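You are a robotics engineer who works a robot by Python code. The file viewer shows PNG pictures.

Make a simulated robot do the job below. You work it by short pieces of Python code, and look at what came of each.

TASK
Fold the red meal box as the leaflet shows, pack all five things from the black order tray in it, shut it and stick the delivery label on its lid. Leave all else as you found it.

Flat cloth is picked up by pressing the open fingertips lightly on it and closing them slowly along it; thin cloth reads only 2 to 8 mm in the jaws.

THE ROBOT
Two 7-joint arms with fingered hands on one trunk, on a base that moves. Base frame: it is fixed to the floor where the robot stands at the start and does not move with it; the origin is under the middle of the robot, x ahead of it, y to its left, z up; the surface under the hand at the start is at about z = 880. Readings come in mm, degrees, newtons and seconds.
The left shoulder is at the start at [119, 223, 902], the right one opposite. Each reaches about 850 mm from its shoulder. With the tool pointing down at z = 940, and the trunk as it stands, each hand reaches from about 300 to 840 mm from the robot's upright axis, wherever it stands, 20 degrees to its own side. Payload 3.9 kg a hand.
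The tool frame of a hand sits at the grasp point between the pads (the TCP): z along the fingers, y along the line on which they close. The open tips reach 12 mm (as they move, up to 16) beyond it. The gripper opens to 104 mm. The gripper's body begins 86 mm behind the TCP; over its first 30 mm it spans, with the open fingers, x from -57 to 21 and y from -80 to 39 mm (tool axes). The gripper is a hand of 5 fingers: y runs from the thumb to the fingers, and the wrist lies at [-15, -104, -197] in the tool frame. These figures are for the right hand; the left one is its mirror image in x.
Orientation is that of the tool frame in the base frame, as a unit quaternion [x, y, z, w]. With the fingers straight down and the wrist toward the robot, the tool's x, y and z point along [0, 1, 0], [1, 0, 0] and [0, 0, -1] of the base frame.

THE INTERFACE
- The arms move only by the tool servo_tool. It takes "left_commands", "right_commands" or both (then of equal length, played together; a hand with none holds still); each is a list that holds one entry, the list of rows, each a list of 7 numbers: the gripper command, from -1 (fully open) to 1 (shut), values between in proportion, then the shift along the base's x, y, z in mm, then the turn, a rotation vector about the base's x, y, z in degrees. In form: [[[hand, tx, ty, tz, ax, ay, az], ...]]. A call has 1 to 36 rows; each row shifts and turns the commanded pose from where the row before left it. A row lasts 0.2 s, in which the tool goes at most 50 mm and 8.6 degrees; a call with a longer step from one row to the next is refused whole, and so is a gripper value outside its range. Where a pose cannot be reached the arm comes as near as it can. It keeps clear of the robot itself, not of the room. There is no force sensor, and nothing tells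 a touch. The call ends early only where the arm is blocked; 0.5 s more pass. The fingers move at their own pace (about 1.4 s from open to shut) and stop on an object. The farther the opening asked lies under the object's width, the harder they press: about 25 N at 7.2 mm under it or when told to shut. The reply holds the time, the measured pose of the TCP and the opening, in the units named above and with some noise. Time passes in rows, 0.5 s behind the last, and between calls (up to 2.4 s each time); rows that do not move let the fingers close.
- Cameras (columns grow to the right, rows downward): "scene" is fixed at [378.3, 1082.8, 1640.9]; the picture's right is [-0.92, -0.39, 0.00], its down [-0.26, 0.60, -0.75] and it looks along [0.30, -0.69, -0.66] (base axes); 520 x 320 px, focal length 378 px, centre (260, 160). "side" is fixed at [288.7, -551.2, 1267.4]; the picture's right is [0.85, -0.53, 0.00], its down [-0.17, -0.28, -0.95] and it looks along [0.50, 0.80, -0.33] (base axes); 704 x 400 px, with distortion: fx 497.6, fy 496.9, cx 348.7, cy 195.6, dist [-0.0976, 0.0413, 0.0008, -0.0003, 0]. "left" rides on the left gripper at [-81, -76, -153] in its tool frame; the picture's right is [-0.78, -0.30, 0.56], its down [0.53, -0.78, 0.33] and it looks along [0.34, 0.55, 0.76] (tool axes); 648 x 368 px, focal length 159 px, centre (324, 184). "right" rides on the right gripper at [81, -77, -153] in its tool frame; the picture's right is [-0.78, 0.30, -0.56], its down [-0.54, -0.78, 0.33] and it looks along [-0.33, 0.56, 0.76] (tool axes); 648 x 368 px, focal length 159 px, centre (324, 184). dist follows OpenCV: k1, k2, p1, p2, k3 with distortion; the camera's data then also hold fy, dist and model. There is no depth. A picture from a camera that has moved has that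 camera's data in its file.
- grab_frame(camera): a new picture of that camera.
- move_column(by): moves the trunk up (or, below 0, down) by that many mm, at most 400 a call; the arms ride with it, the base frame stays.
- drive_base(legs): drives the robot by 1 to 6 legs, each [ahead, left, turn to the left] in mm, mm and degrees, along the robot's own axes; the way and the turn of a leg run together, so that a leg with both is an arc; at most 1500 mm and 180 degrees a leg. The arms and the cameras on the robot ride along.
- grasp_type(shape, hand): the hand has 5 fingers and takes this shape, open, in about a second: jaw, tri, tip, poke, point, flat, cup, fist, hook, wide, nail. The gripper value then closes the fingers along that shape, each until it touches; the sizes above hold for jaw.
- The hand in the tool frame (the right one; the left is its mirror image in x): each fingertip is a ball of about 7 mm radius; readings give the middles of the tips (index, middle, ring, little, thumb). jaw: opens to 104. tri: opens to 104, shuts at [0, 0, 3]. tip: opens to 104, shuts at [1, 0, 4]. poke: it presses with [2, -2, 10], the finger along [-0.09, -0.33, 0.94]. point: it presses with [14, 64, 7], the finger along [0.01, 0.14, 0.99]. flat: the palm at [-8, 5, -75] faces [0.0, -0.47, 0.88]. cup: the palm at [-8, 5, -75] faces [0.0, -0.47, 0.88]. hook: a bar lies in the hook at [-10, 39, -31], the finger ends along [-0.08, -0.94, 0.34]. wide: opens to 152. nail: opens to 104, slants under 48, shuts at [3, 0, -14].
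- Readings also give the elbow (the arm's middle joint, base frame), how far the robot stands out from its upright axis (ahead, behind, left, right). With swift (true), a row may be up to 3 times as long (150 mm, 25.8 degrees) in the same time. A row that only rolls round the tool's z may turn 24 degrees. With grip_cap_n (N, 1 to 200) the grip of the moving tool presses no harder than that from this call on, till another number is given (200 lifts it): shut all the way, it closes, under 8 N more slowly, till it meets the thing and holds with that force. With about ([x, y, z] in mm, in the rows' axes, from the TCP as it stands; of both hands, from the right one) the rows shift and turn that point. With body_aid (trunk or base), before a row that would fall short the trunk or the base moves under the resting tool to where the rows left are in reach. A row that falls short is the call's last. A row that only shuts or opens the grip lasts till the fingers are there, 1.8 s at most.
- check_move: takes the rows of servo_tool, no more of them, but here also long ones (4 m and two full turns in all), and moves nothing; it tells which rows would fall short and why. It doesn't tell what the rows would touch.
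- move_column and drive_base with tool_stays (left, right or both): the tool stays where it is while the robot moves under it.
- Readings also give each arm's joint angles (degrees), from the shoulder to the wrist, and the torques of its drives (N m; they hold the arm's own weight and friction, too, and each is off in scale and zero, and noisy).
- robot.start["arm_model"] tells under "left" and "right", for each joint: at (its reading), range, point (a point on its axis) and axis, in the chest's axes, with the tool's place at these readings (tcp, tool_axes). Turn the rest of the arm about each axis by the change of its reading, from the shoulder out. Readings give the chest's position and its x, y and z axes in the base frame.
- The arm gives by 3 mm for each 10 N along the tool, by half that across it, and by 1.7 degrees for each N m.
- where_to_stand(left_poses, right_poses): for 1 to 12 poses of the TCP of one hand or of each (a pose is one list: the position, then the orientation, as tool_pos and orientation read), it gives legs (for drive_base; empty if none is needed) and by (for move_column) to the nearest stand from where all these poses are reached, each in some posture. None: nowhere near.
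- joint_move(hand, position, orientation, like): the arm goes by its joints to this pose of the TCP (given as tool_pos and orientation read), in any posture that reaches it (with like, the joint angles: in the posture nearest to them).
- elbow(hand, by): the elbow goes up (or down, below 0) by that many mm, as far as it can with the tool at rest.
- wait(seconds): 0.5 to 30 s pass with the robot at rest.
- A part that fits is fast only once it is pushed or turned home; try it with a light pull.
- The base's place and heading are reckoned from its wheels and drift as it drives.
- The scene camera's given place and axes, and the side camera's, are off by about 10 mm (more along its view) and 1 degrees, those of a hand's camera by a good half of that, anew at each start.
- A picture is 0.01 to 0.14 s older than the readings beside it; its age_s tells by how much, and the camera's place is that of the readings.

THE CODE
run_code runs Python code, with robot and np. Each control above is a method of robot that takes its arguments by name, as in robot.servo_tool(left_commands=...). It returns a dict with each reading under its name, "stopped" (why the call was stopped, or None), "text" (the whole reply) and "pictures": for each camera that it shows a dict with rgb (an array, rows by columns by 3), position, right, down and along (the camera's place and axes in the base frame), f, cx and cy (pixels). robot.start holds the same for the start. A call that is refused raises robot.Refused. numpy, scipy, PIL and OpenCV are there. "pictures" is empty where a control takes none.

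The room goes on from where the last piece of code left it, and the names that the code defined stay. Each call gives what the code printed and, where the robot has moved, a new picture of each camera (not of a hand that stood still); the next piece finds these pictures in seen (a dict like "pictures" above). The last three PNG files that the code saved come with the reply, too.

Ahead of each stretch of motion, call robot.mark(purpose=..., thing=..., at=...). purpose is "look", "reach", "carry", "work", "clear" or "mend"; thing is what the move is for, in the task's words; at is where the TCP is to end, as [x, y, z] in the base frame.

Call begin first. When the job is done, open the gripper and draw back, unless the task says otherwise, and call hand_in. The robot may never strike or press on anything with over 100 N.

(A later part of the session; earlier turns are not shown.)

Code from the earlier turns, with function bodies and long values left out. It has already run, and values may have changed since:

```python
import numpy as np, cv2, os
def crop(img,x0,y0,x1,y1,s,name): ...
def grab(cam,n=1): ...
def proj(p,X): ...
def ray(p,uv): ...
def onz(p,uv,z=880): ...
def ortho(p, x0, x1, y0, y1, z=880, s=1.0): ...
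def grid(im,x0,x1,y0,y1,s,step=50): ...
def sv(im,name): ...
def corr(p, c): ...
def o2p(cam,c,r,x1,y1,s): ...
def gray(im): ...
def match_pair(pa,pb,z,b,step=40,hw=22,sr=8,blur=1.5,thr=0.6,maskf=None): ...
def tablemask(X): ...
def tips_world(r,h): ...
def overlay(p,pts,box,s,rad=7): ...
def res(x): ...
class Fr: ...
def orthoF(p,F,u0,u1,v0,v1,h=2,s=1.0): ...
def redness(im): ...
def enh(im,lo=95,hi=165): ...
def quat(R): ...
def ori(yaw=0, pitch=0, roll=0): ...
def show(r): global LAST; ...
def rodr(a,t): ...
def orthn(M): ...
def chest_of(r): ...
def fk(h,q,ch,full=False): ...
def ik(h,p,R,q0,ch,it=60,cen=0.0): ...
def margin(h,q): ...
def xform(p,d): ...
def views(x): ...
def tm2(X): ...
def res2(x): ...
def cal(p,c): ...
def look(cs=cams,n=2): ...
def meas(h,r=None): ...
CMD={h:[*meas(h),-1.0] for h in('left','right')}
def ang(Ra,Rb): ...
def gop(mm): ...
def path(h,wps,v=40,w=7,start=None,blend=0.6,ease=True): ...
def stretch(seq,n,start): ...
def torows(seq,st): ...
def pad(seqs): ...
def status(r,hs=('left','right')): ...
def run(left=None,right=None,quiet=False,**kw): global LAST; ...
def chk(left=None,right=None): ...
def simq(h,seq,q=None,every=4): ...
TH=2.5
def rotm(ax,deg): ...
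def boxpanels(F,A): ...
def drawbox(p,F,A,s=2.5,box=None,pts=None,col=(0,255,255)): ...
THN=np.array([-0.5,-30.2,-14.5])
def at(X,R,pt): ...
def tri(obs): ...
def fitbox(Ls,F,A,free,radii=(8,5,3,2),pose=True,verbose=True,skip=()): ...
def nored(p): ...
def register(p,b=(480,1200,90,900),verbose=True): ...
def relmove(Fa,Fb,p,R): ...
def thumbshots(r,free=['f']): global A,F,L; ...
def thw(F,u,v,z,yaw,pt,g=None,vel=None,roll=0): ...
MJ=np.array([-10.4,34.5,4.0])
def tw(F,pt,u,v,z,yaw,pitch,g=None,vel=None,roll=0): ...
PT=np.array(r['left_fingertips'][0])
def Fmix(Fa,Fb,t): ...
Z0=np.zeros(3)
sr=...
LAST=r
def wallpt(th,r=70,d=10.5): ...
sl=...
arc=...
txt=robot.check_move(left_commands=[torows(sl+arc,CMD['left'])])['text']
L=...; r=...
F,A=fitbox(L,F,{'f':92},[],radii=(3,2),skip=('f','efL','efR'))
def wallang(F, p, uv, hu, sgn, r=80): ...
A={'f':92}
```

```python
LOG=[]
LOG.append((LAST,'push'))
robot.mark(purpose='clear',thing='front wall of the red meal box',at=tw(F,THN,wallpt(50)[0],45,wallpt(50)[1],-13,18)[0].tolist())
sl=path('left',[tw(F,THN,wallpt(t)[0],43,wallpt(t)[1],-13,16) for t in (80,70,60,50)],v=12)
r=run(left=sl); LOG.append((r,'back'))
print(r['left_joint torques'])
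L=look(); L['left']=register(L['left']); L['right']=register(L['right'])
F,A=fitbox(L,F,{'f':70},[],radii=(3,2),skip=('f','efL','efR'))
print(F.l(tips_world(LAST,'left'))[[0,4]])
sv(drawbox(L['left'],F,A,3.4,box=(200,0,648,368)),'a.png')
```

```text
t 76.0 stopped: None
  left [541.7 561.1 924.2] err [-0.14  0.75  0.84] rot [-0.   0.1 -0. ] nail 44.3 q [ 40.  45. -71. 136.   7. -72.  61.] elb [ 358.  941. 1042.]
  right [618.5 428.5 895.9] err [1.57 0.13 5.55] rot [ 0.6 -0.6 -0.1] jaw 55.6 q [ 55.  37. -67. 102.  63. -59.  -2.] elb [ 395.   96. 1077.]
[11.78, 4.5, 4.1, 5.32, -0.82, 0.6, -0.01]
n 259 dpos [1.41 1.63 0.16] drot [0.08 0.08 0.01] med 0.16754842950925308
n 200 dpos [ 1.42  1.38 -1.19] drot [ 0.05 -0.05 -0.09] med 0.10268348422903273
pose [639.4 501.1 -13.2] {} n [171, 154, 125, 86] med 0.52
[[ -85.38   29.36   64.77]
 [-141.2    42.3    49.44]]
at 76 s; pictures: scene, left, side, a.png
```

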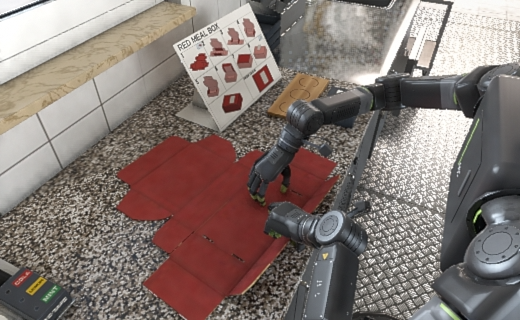

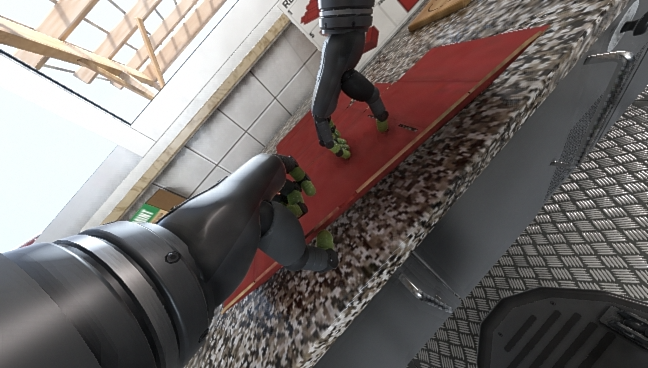

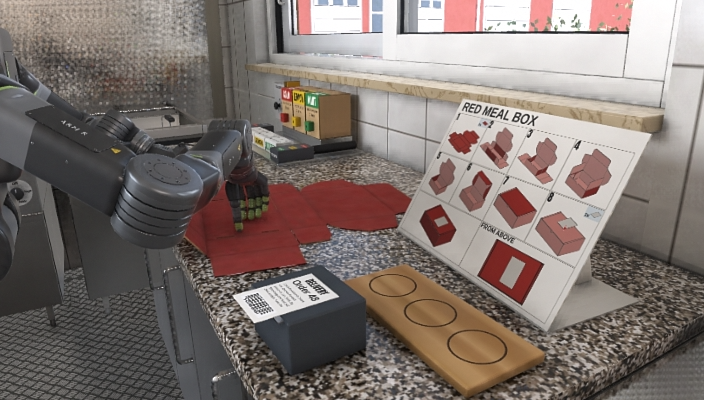

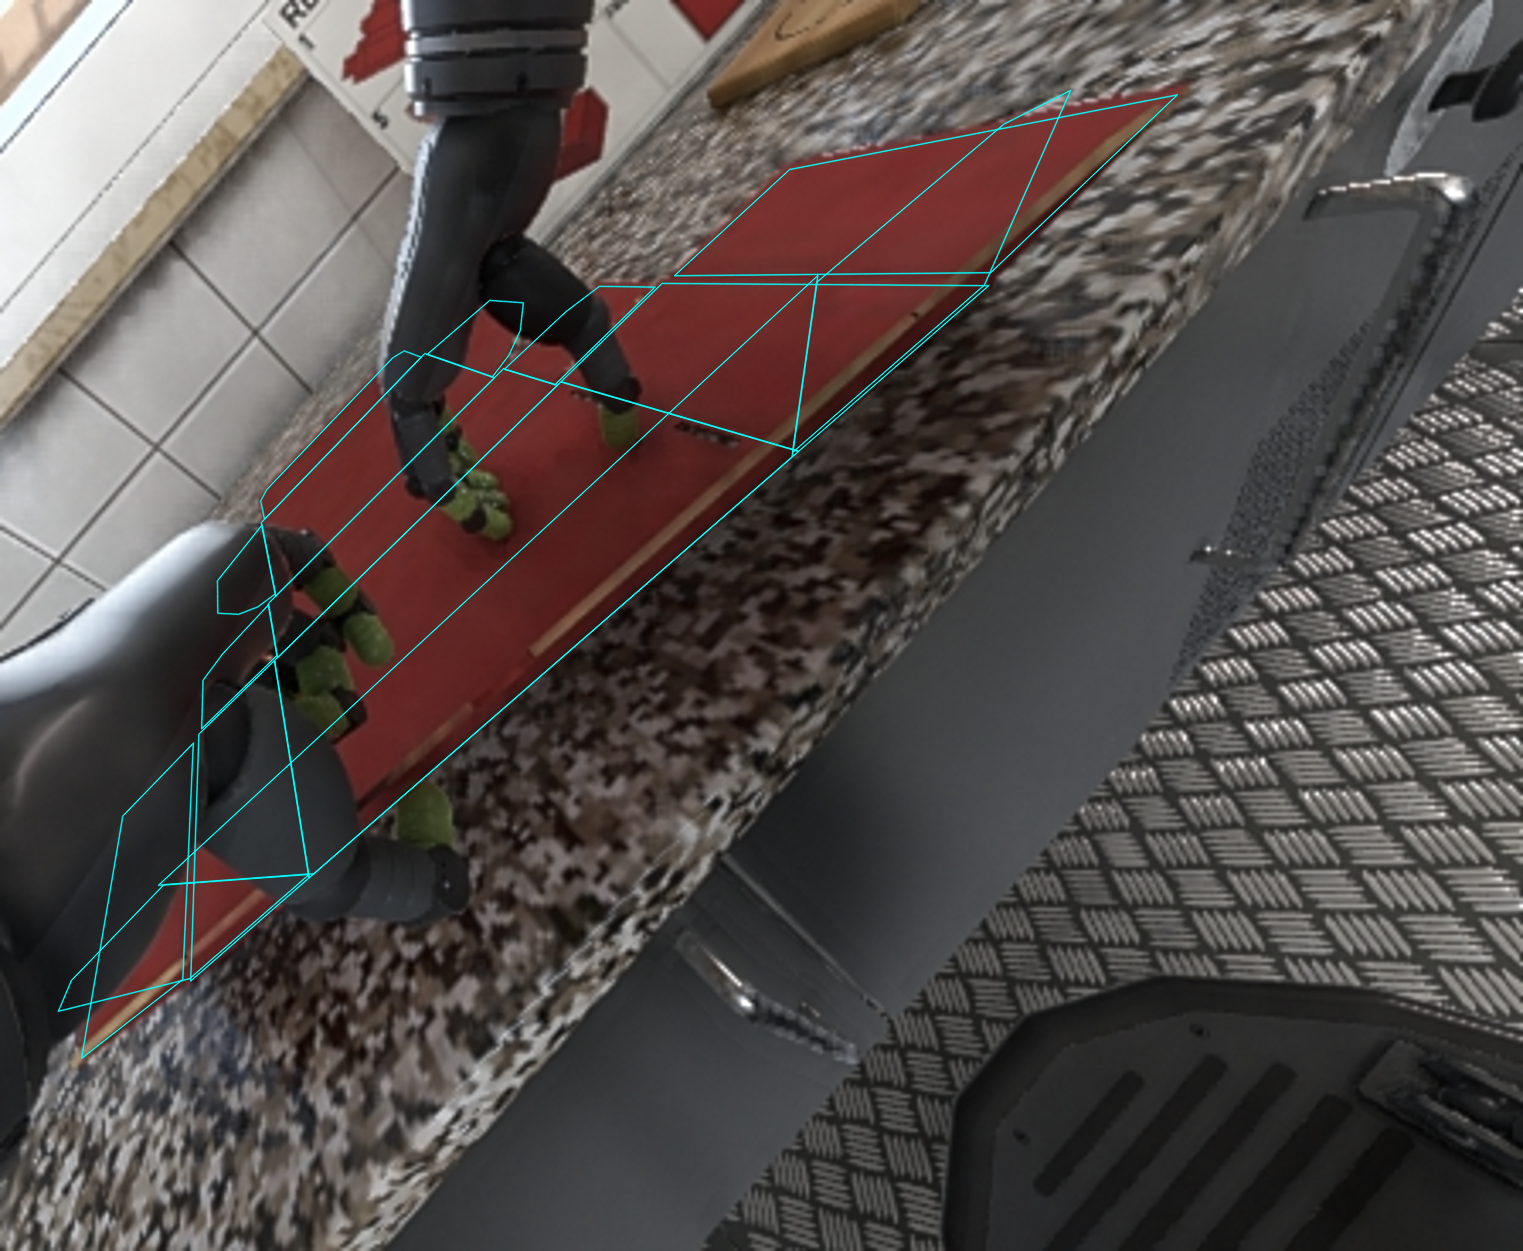

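```python
for uv in [(200+700/3.4,500/3.4),(200+560/3.4,632/3.4),(200+860/3.4,362/3.4)]: print(wallang(F,L['left'],uv,-87,-1))
X=F.l(tips_world(LAST,'left'))[4]
for th in (50,52,54,56): t=np.radians(th); print(th,(X[0]+87)*-np.sin(t)+(X[2]-1.2)*-np.cos(t))
sv(drawbox(L['right'],None,A,7,box=(150,0,370,150),pts=tips_world(LAST,'left')[[0,4]]),'a.png')
```

```text
(np.float64(53.0), array([-135.19,  -69.15,   64.86]))
(np.float64(51.8), array([-136.49,  -20.88,   63.86]))
(np.float64(52.5), array([-135.68, -116.69,   64.48]))
50 10.51031665744874
52 13.00935392855769
54 15.492541305842025
56 17.95685340798825
at 76 s; pictures: a.png
```

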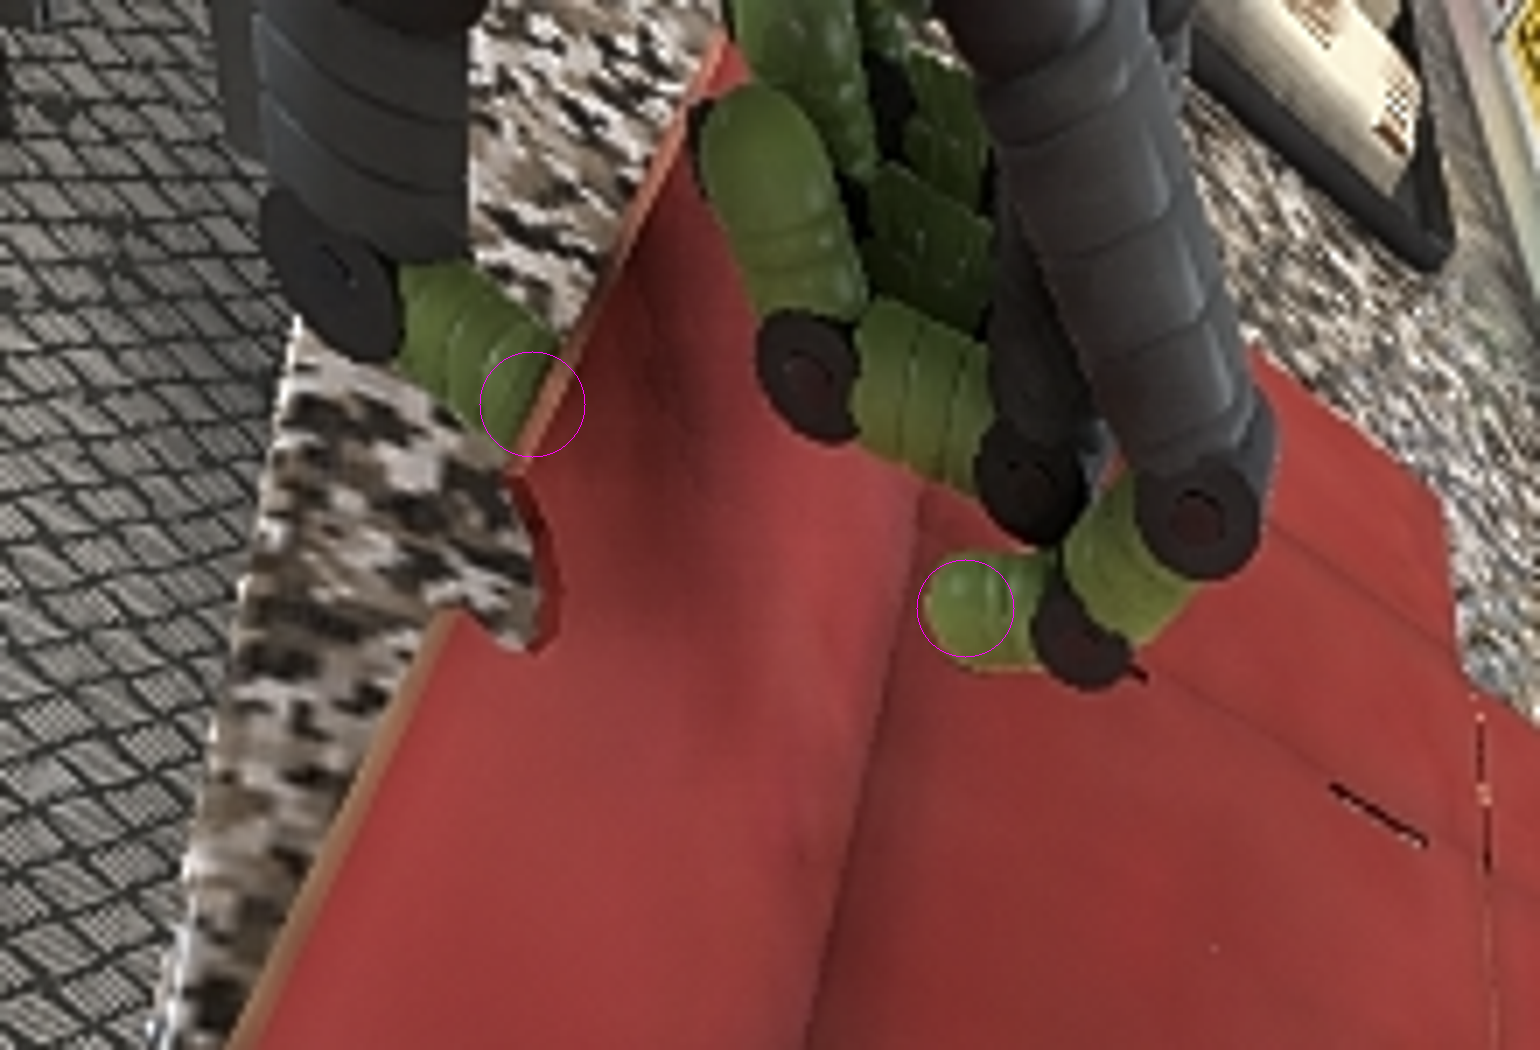

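```python
robot.mark(purpose='reach',thing='base of the red meal box',at=tw(F,Z0,24,-58,5,68,-1.5)[0].tolist())
sr=path('right',[(CMD['right'][0]+[3,0,12],None,None,12),tw(F,Z0,24,-58,21,68,-1.5,None,18),tw(F,Z0,24,-58,4.5,68,-1.5,None,6)],blend=0.3)
sl=path('left',[tw(F,THN,wallpt(50)[0],33,wallpt(50)[1],-10,16)],v=4)
r=run(left=sl,right=sr); print(F.l(tips_world(r,'right')),r['right_joint torques'])
if not r['stopped']:
    arc=path('left',[tw(F,THN,wallpt(t,68)[0],33,wallpt(t,68)[1],-10,16-(t-50)*0.08) for t in list(range(55,121,5))+[123]],v=10)
    robot.mark(purpose='work',thing='front wall of the red meal box',at=arc[-1][0].tolist())
    r=run(left=arc); LOG.append((r,'push')); print(r['left_joint torques'])
    L=look(); L['left']=register(L['left']); L['right']=register(L['right'])
    F,A=fitbox(L,F,{'f':120},[],radii=(6,3,2),skip=('f','efL','efR'))
    print(F.l(tips_world(LAST,'left'))[[0,4]])
    sv(drawbox(L['left'],F,A,3.4,box=(200,0,648,368)),'a.png')
```

```text
t 78.6 stopped: None
  left [539.9 552.9 923.9] err [-1.23  0.31  0.54] rot [ 0.  -0.   0.1] nail 44.3 q [ 40.  41. -72. 135.   5. -76.  63.] elb [ 367.  923. 1035.]
  right [649.9 439.2 895.5] err [ 0.38  0.09 10.15] rot [ 1.1 -0.9 -0.2] jaw 54.1 q [ 56.  32. -67.  96.  62. -59.  -1.] elb [ 410.  112. 1075.]
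[[ 31.72 -23.91   9.89]
 [ 47.61 -30.49  11.33]
 [ 62.46 -35.36  14.67]
 [ 78.01 -39.53  27.11]
 [ 11.32 -90.32  11.8 ]] [8.47, 2.35, 1.17, 1.13, -0.19, -0.93, -0.1]
t 80.9 stopped: None
  left [618.1 533.6 938.4] err [-1.47 -0.75  2.5 ] rot [-0.2  0.   0.1] nail 44.3 q [ 51.  34. -68. 120.  23. -74.  55.] elb [ 416.  887. 1058.]
  right [650.3 438.7 895.9] err [ 0.78 -0.41 10.55] rot [ 1.  -1.2 -0.1] jaw 55.7 q [ 56.  32. -66.  96.  62. -59.  -1.] elb [ 412.  114. 1075.]
[18.62, 1.51, 5.6, 3.39, -1.33, 0.92, -0.02]
n 162 dpos [ 0.33  0.37 -1.15] drot [-0.04  0.22 -0.  ] med 0.12410676807824927
n 180 dpos [-0.37  1.92  1.57] drot [-0.02 -0.03  0.1 ] med 0.11666371960541254
pose [640.6 501.6 -13.7] {} n [185, 186, 131, 99] med 0.48
[[ -3.62  20.15  76.43]
 [-61.35  29.83  66.9 ]]
at 81 s; pictures: scene, right, left, side, a.png
```

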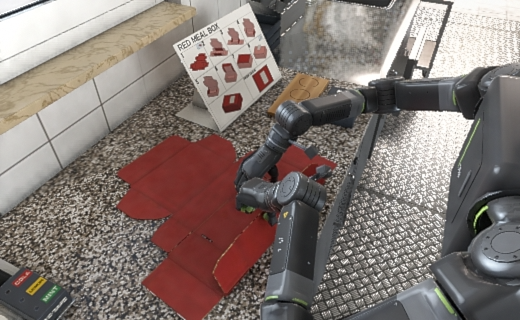

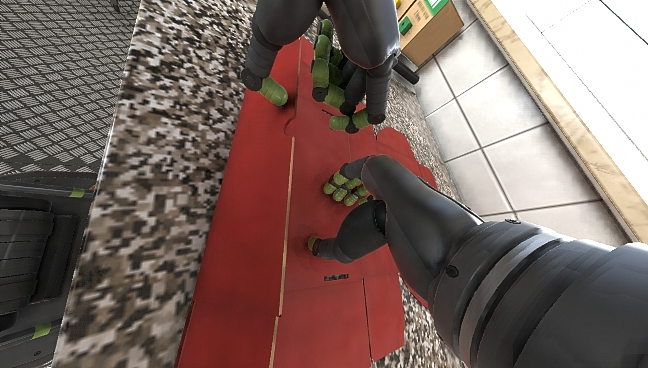

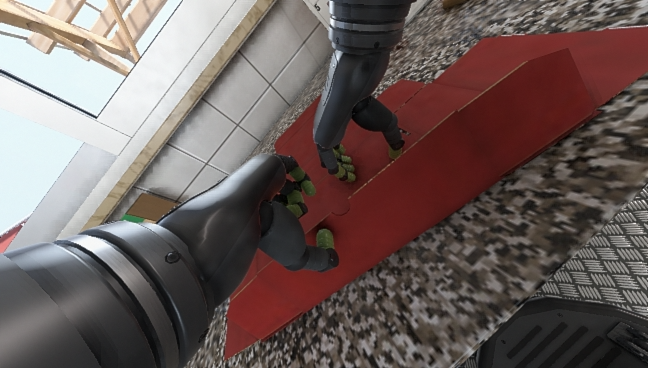

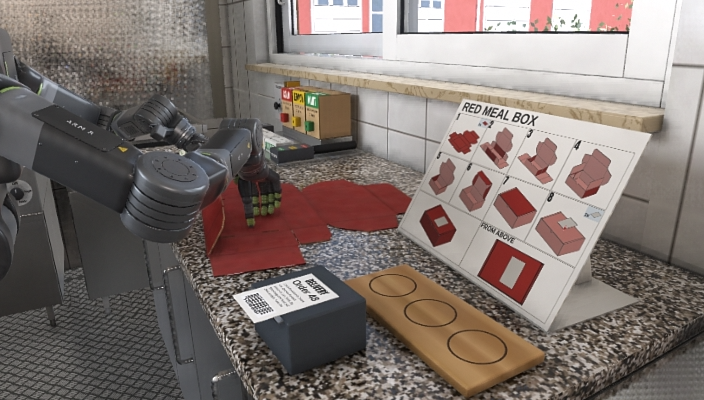

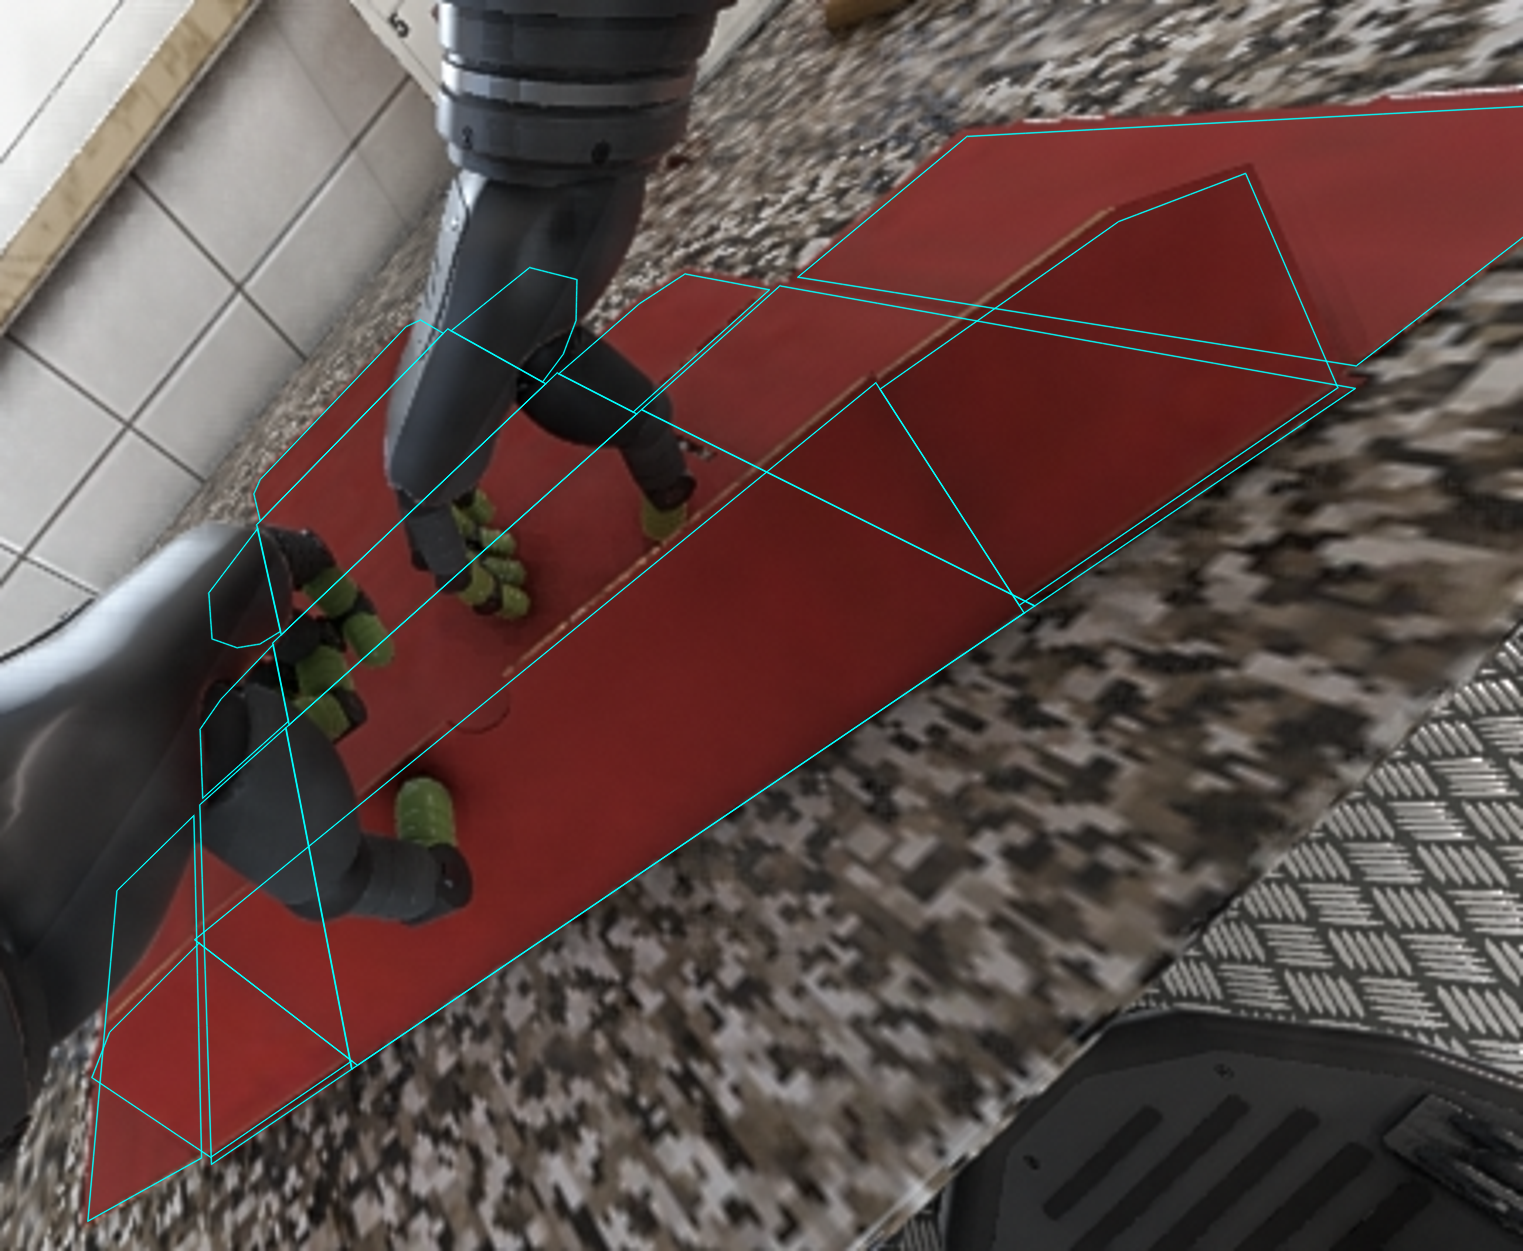

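```python
print([wallang(F,L['right'],uv,-87,-1,r=81)[0] for uv in [(289,200),(284,270)]])
robot.mark(purpose='clear',thing='front wall of the red meal box',at=tw(F,THN,wallpt(66)[0],33,wallpt(66)[1],-10,14)[0].tolist())
sl=path('left',[tw(F,THN,wallpt(t,68)[0],33+(122-t)*0.3,wallpt(t,68)[1],-12,12) for t in (110,100,90,80,66)],v=18)
r=run(left=sl); LOG.append((r,'free')); print(r['left_joint torques'])
L=look(); L['left']=register(L['left']); L['right']=register(L['right'])
F,A=fitbox(L,F,{'f':85},[],radii=(3,2),skip=('f','efL','efR'))
print(F.l(tips_world(LAST,'left'))[[0,4]])
sv(drawbox(L['left'],F,A,3.4,box=(200,0,648,368)),'a.png')
```

```text
[np.float64(121.9), np.float64(122.1)]
t 82.2 stopped: None
  left [560.  565.2 933.7] err [-1.17 -0.46  1.65] rot [ 0.2  0.1 -0.1] nail 44.3 q [ 45.  43. -68. 132.  18. -74.  57.] elb [ 375.  932. 1052.]
  right [651.1 439.7 896. ] err [ 1.58  0.59 10.65] rot [ 0.9 -1.1 -0.1] jaw 55.5 q [ 56.  32. -66.  96.  62. -59.  -1.] elb [ 409.  115. 1070.]
[13.75, 3.74, 4.32, 4.63, -0.7, 0.65, 0.01]
n 245 dpos [ 0.74  1.66 -0.61] drot [ 0.07  0.11 -0.04] med 0.14977691521781367
n 277 dpos [2.31 1.12 0.43] drot [-0.05  0.    0.07] med 0.09696280742357288
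pose [641.  501.9 -13.8] {} n [203, 162, 123, 85] med 0.54
[[ -68.81   35.36   72.48]
 [-125.75   47.56   61.26]]
at 82 s; pictures: scene, left, side, a.png
```

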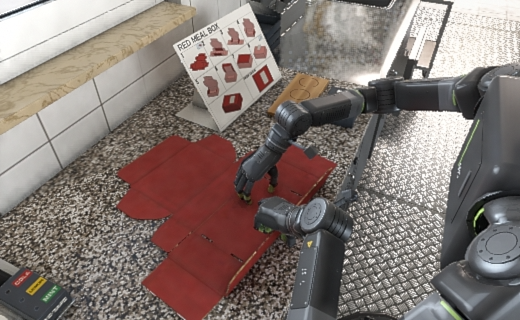

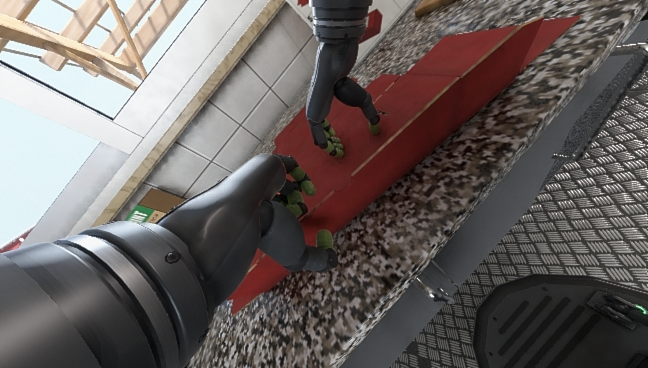

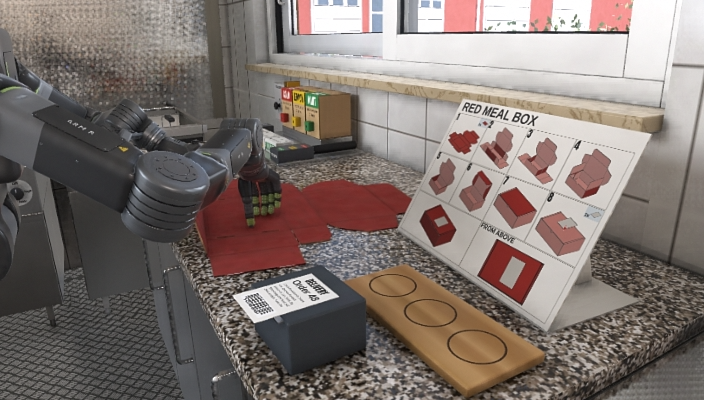

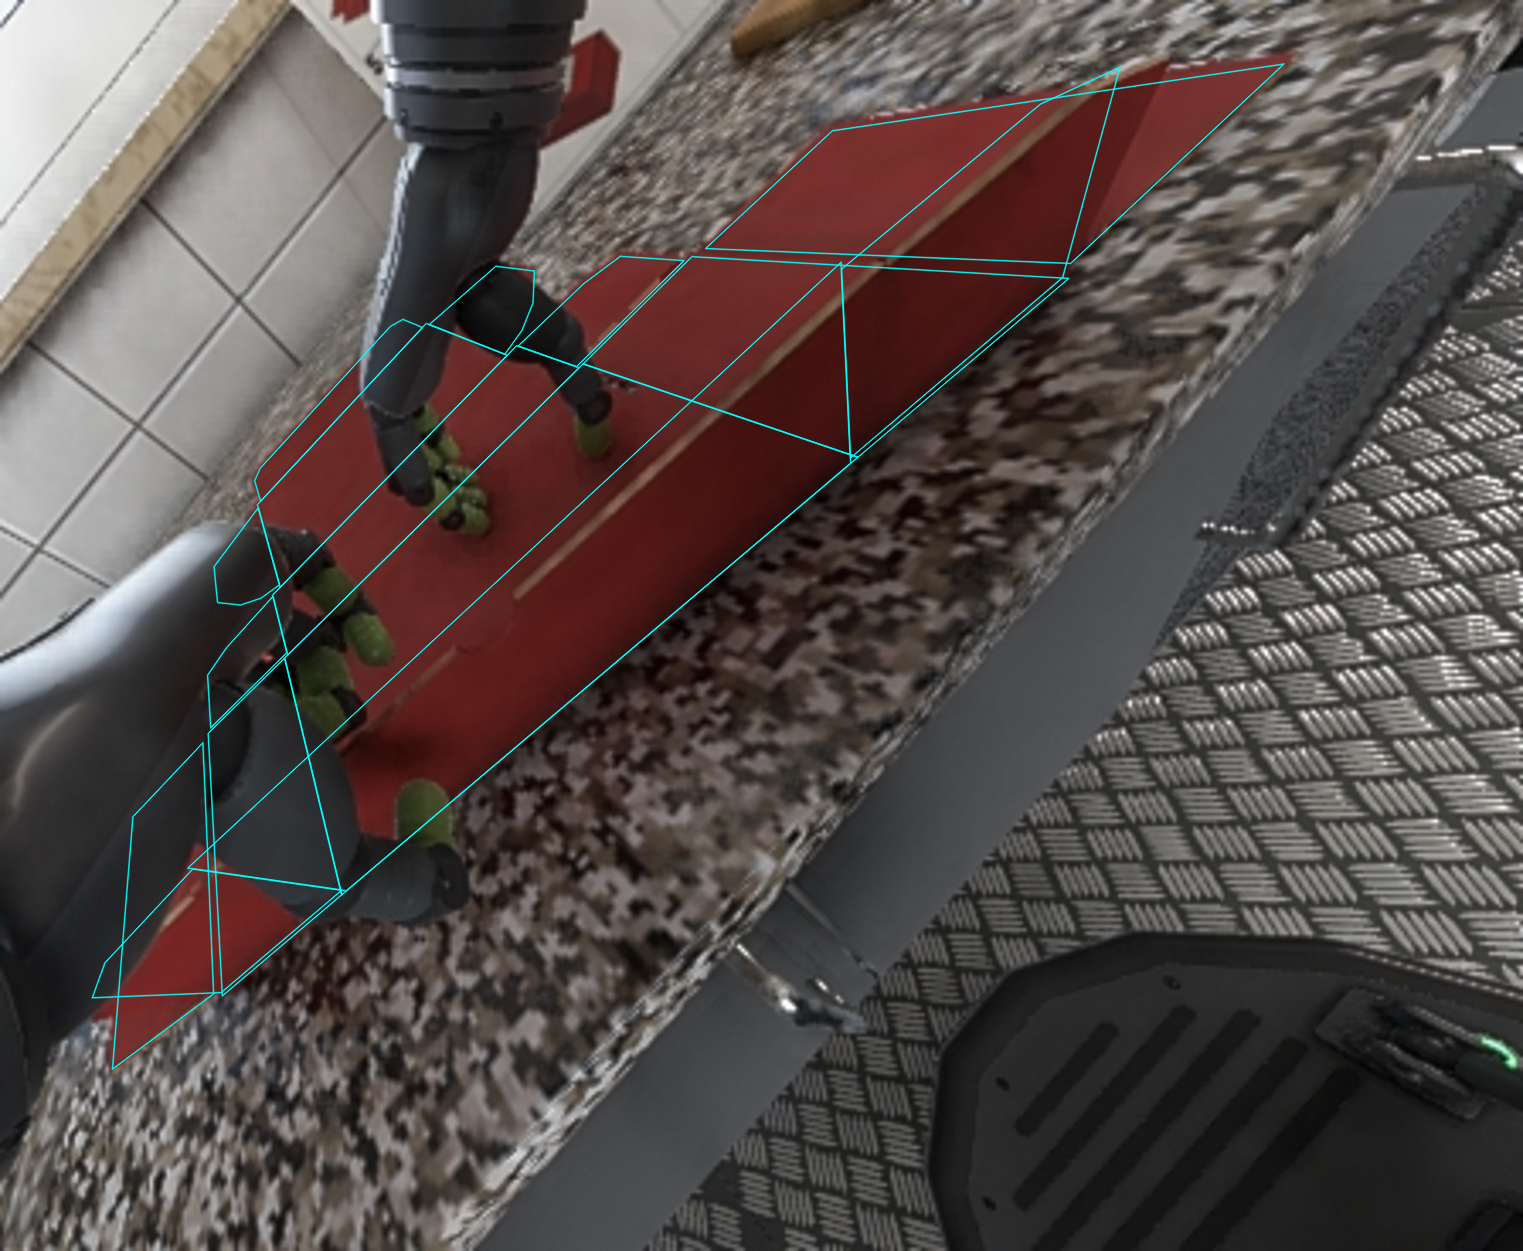

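```python
for uv in [(200+700/3.4,423/3.4),(200+560/3.4,555/3.4),(200+800/3.4,332/3.4)]: print(wallang(F,L['left'],uv,-87,-1,r=81))
sv(drawbox(L['right'],F,{'f':77},3,box=(0,0,450,368),pts=tips_world(LAST,'left')[[0,1,4]]),'a.png')
```

```text
(np.float64(79.1), array([-102.37,  -77.89,   80.53]))
(np.float64(78.4), array([-103.32,  -29.22,   80.34]))
(np.float64(79.0), array([-102.48, -108.81,   80.51]))
at 82 s; pictures: a.png
```

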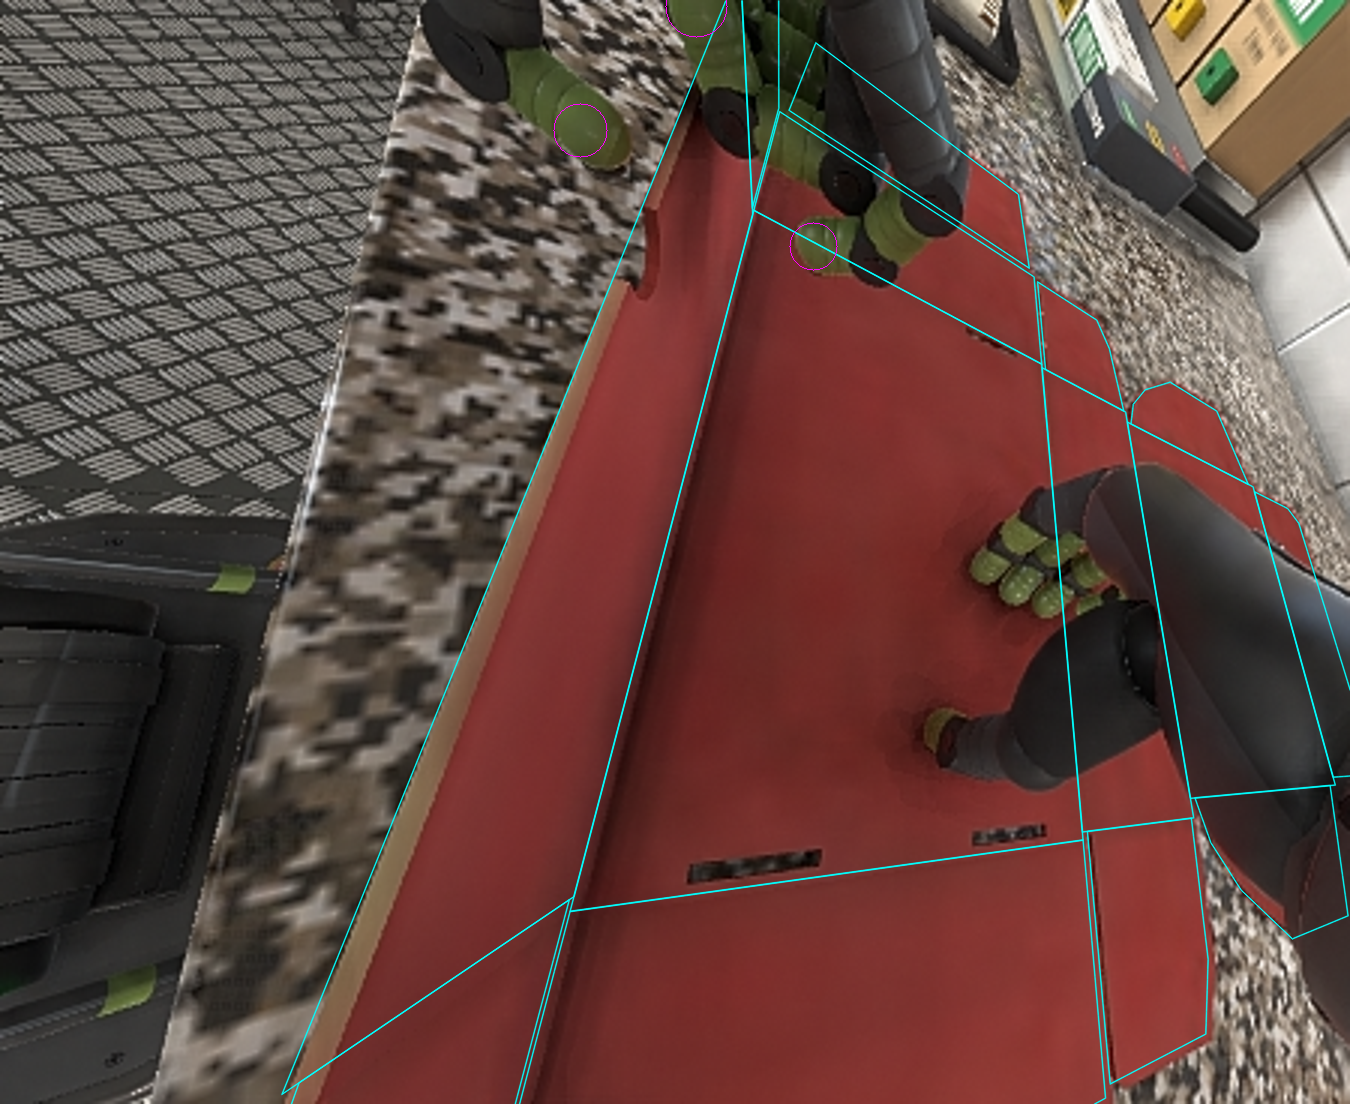

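```python
pm,Rm=meas('left')
for nm,ul,ur in [('mid DIP',(200+350/3.4,710/3.4),(728/3,118/3)),('thumb IP',(200+452/3.4,880/3.4),(465/3,58/3))]:
    X,e=tri([(L['left'],ul),(L['right'],ur)]); print(nm,F.l(X),e,(X-pm)@Rm)
# joints in the plane x=const of the tool frame, seen from the right camera
for nm,ur,xx in [('mid PIP',(848/3,182/3),4),('idx PIP',(935/3,205/3),-7),('idx DIP',(876/3,267/3),-7)]:
    o=(L['right']['position']-pm)@Rm; d=ray(L['right'],ur)[0]@Rm; print(nm,o+d*(xx-o[0])/d[0])
sv(drawbox(L['right'],None,{},10,box=(190,0,330,100),pts=tips_world(LAST,'left')[[0,1,4]]),'a.png')
```

```text
mid DIP [-95.    47.8   84.07] [array([-0.1, -0. ]), array([-0.1,  0.2])] [  5.36   4.08 -31.03]
thumb IP [-147.2    48.85   62.81] [array([-0.3, -0.1]), array([-0.3,  0.3])] [ -4.49 -50.47 -20.8 ]
mid PIP [  4.    35.05 -31.62]
idx PIP [ -7.    58.37 -42.64]
idx DIP [ -7.    48.   -20.45]
at 82 s; pictures: a.png
```

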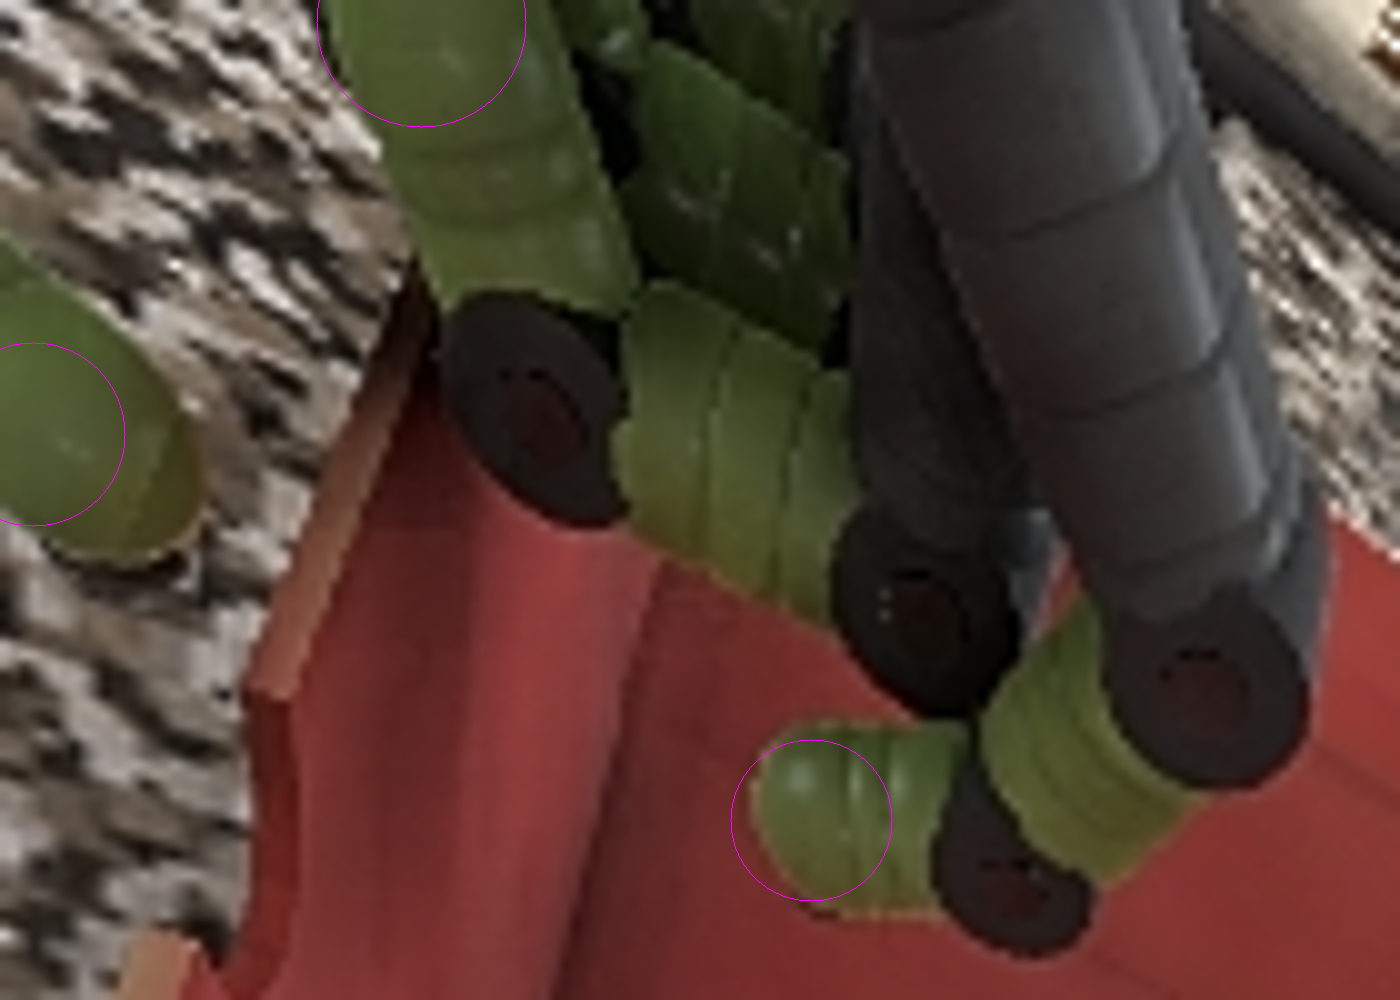

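```python
robot.mark(purpose='reach',thing='front wall and back wall of the red meal box',at=tw(F,Z0,-87,-20,125,-15,0)[0].tolist())
sr=path('right',[(CMD['right'][0]+[0,0,22],None,None,14),tw(F,Z0,70,-140,70,75,3,-1,30),tw(F,Z0,150,-300,75,85,8,-1,35)])
sl=path('left',[tw(F,THN,-112,47,85,-12,10,None,12),tw(F,THN,-118,35,115,-12,6,None,14),tw(F,Z0,-87,0,120,-12,0,None,14)])
sl=stretch(sl,len(sr),CMD['left'])
simq('right',sr); simq('left',sl); chk(left=sl,right=sr)
```

```text
0 [650. 439. 892.] [ 56.  31. -66.  95.  62. -60.  -1.] 0.0 0.0 elb [ 412.  116. 1071.]
4 [669. 372. 940.] [ 58.  40. -59.  93.  77. -62. -18.] 0.0 0.0 elb [ 395.   77. 1094.]
8 [697. 253. 954.] [ 56.  45. -48.  77.  95. -71. -50.] 0.0 0.0 elb [ 373.   52. 1099.]
11 [715. 175. 956.] [ 58.  43. -41.  58.  99. -82. -71.] 0.0 0.0 elb [ 386.   59. 1106.]
0 [563. 565. 936.] [ 44.  43. -66. 132.  19. -74.  56.] 0.0 0.0 elb [ 373.  930. 1050.]
4 [570. 558. 963.] [ 49.  40. -64. 131.  27. -80.  54.] 0.0 0.0 elb [ 396.  916. 1060.]
8 [561. 540. 991.] [ 63.  37. -71. 130.  38. -85.  60.] 0.0 0.0 elb [ 440.  898. 1106.]
11 [ 557.  523. 1001.] [ 73.  33. -78. 127.  46. -85.  66.] 0.0 0.0 elb [ 466.  880. 1147.]
12 rows: every row is in reach
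left fingertips at the last pose, as now bent (base frame): [[582.0, 508.0, 1016.0], [557.0, 531.0, 1049.0], [561.0, 548.0, 1057.0], [565.0, 559.0, 1064.0], [529.0, 534.0, 1017.0]]
right fingertips at the last pose, as now bent (base frame): [[720.0, 210.0, 956.0], [736.0, 203.0, 956.0], [751.0, 199.0, 960.0], [767.0, 194.0, 972.0], [703.0, 141.0, 947.0]]
at 82 s; pictures: scene, side
```

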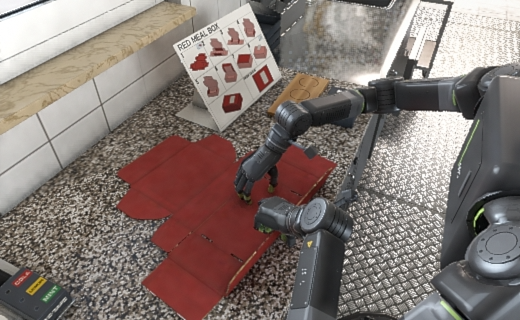

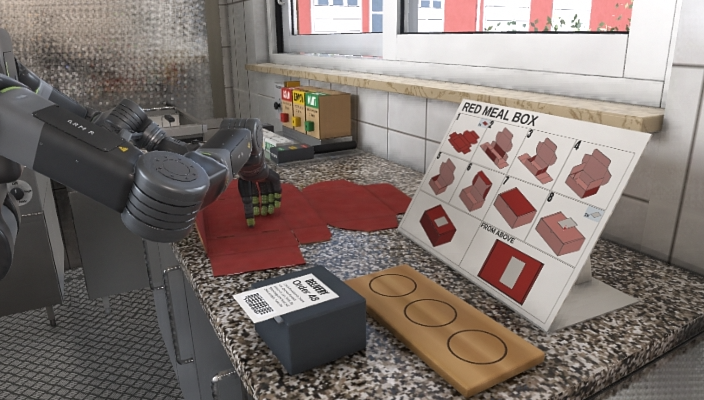

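```python
r=run(left=sl,right=sr); LOG.append((r,'free'))
r=robot.grasp_type(shape='jaw',hand='left'); LAST=r; CMD['left'][2]=-1.0
r=robot.grasp_type(shape='flat',hand='right'); LAST=r; CMD['right'][2]=-1.0
print(r['right_fingertips'],r['right_opening'])
L=look(); L['left']=register(L['left']); L['right']=register(L['right'])
F,A=fitbox(L,F,{'f':88},['f'],radii=(5,3,2))
sv(drawbox(L['left'],F,A,2.4),'a.png'); sv(drawbox(L['right'],F,A,2.4,pts=tips_world(r,'right')),'b.png');sv(drawbox(L['side'],F,A,4,box=(120,100,480,320),pts=tips_world(r,'right')),'c.png')
```

```text
t 85.7 stopped: None
  left [ 557.3  521.6 1000.3] err [ 0.78 -1.07 -0.55] rot [ 0.  -0.3  0.1] nail 44.3 q [ 60.  29. -64. 128.  40. -94.  57.] elb [ 451.  863. 1084.]
  right [713.3 173.9 953.7] err [-1.86 -0.92 -2.15] rot [ 0.3  0.1 -0.2] jaw 98.6 q [ 62.  46. -51.  59. 107. -77. -71.] elb [ 379.   45. 1128.]
[[10.9, 93.0, -20.4], [-11.2, 102.8, -16.4], [-31.8, 90.0, -17.5], [-53.2, 72.7, -33.0], [46.9, 53.3, -46.0]] 96.1
n 384 dpos [1.23 1.81 0.11] drot [-0.06 -0.03  0.13] med 0.165905866268389
n 242 dpos [ 0.57  1.14 -1.14] drot [-0.07  0.05  0.05] med 0.17011292561930702
pose [640.3 500.1 -13.5] {'f': np.float64(77.6)} n [204, 167, 242, 202] med 0.55
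at 88 s; pictures: scene, right, left, side, a.png, b.png, c.png
```

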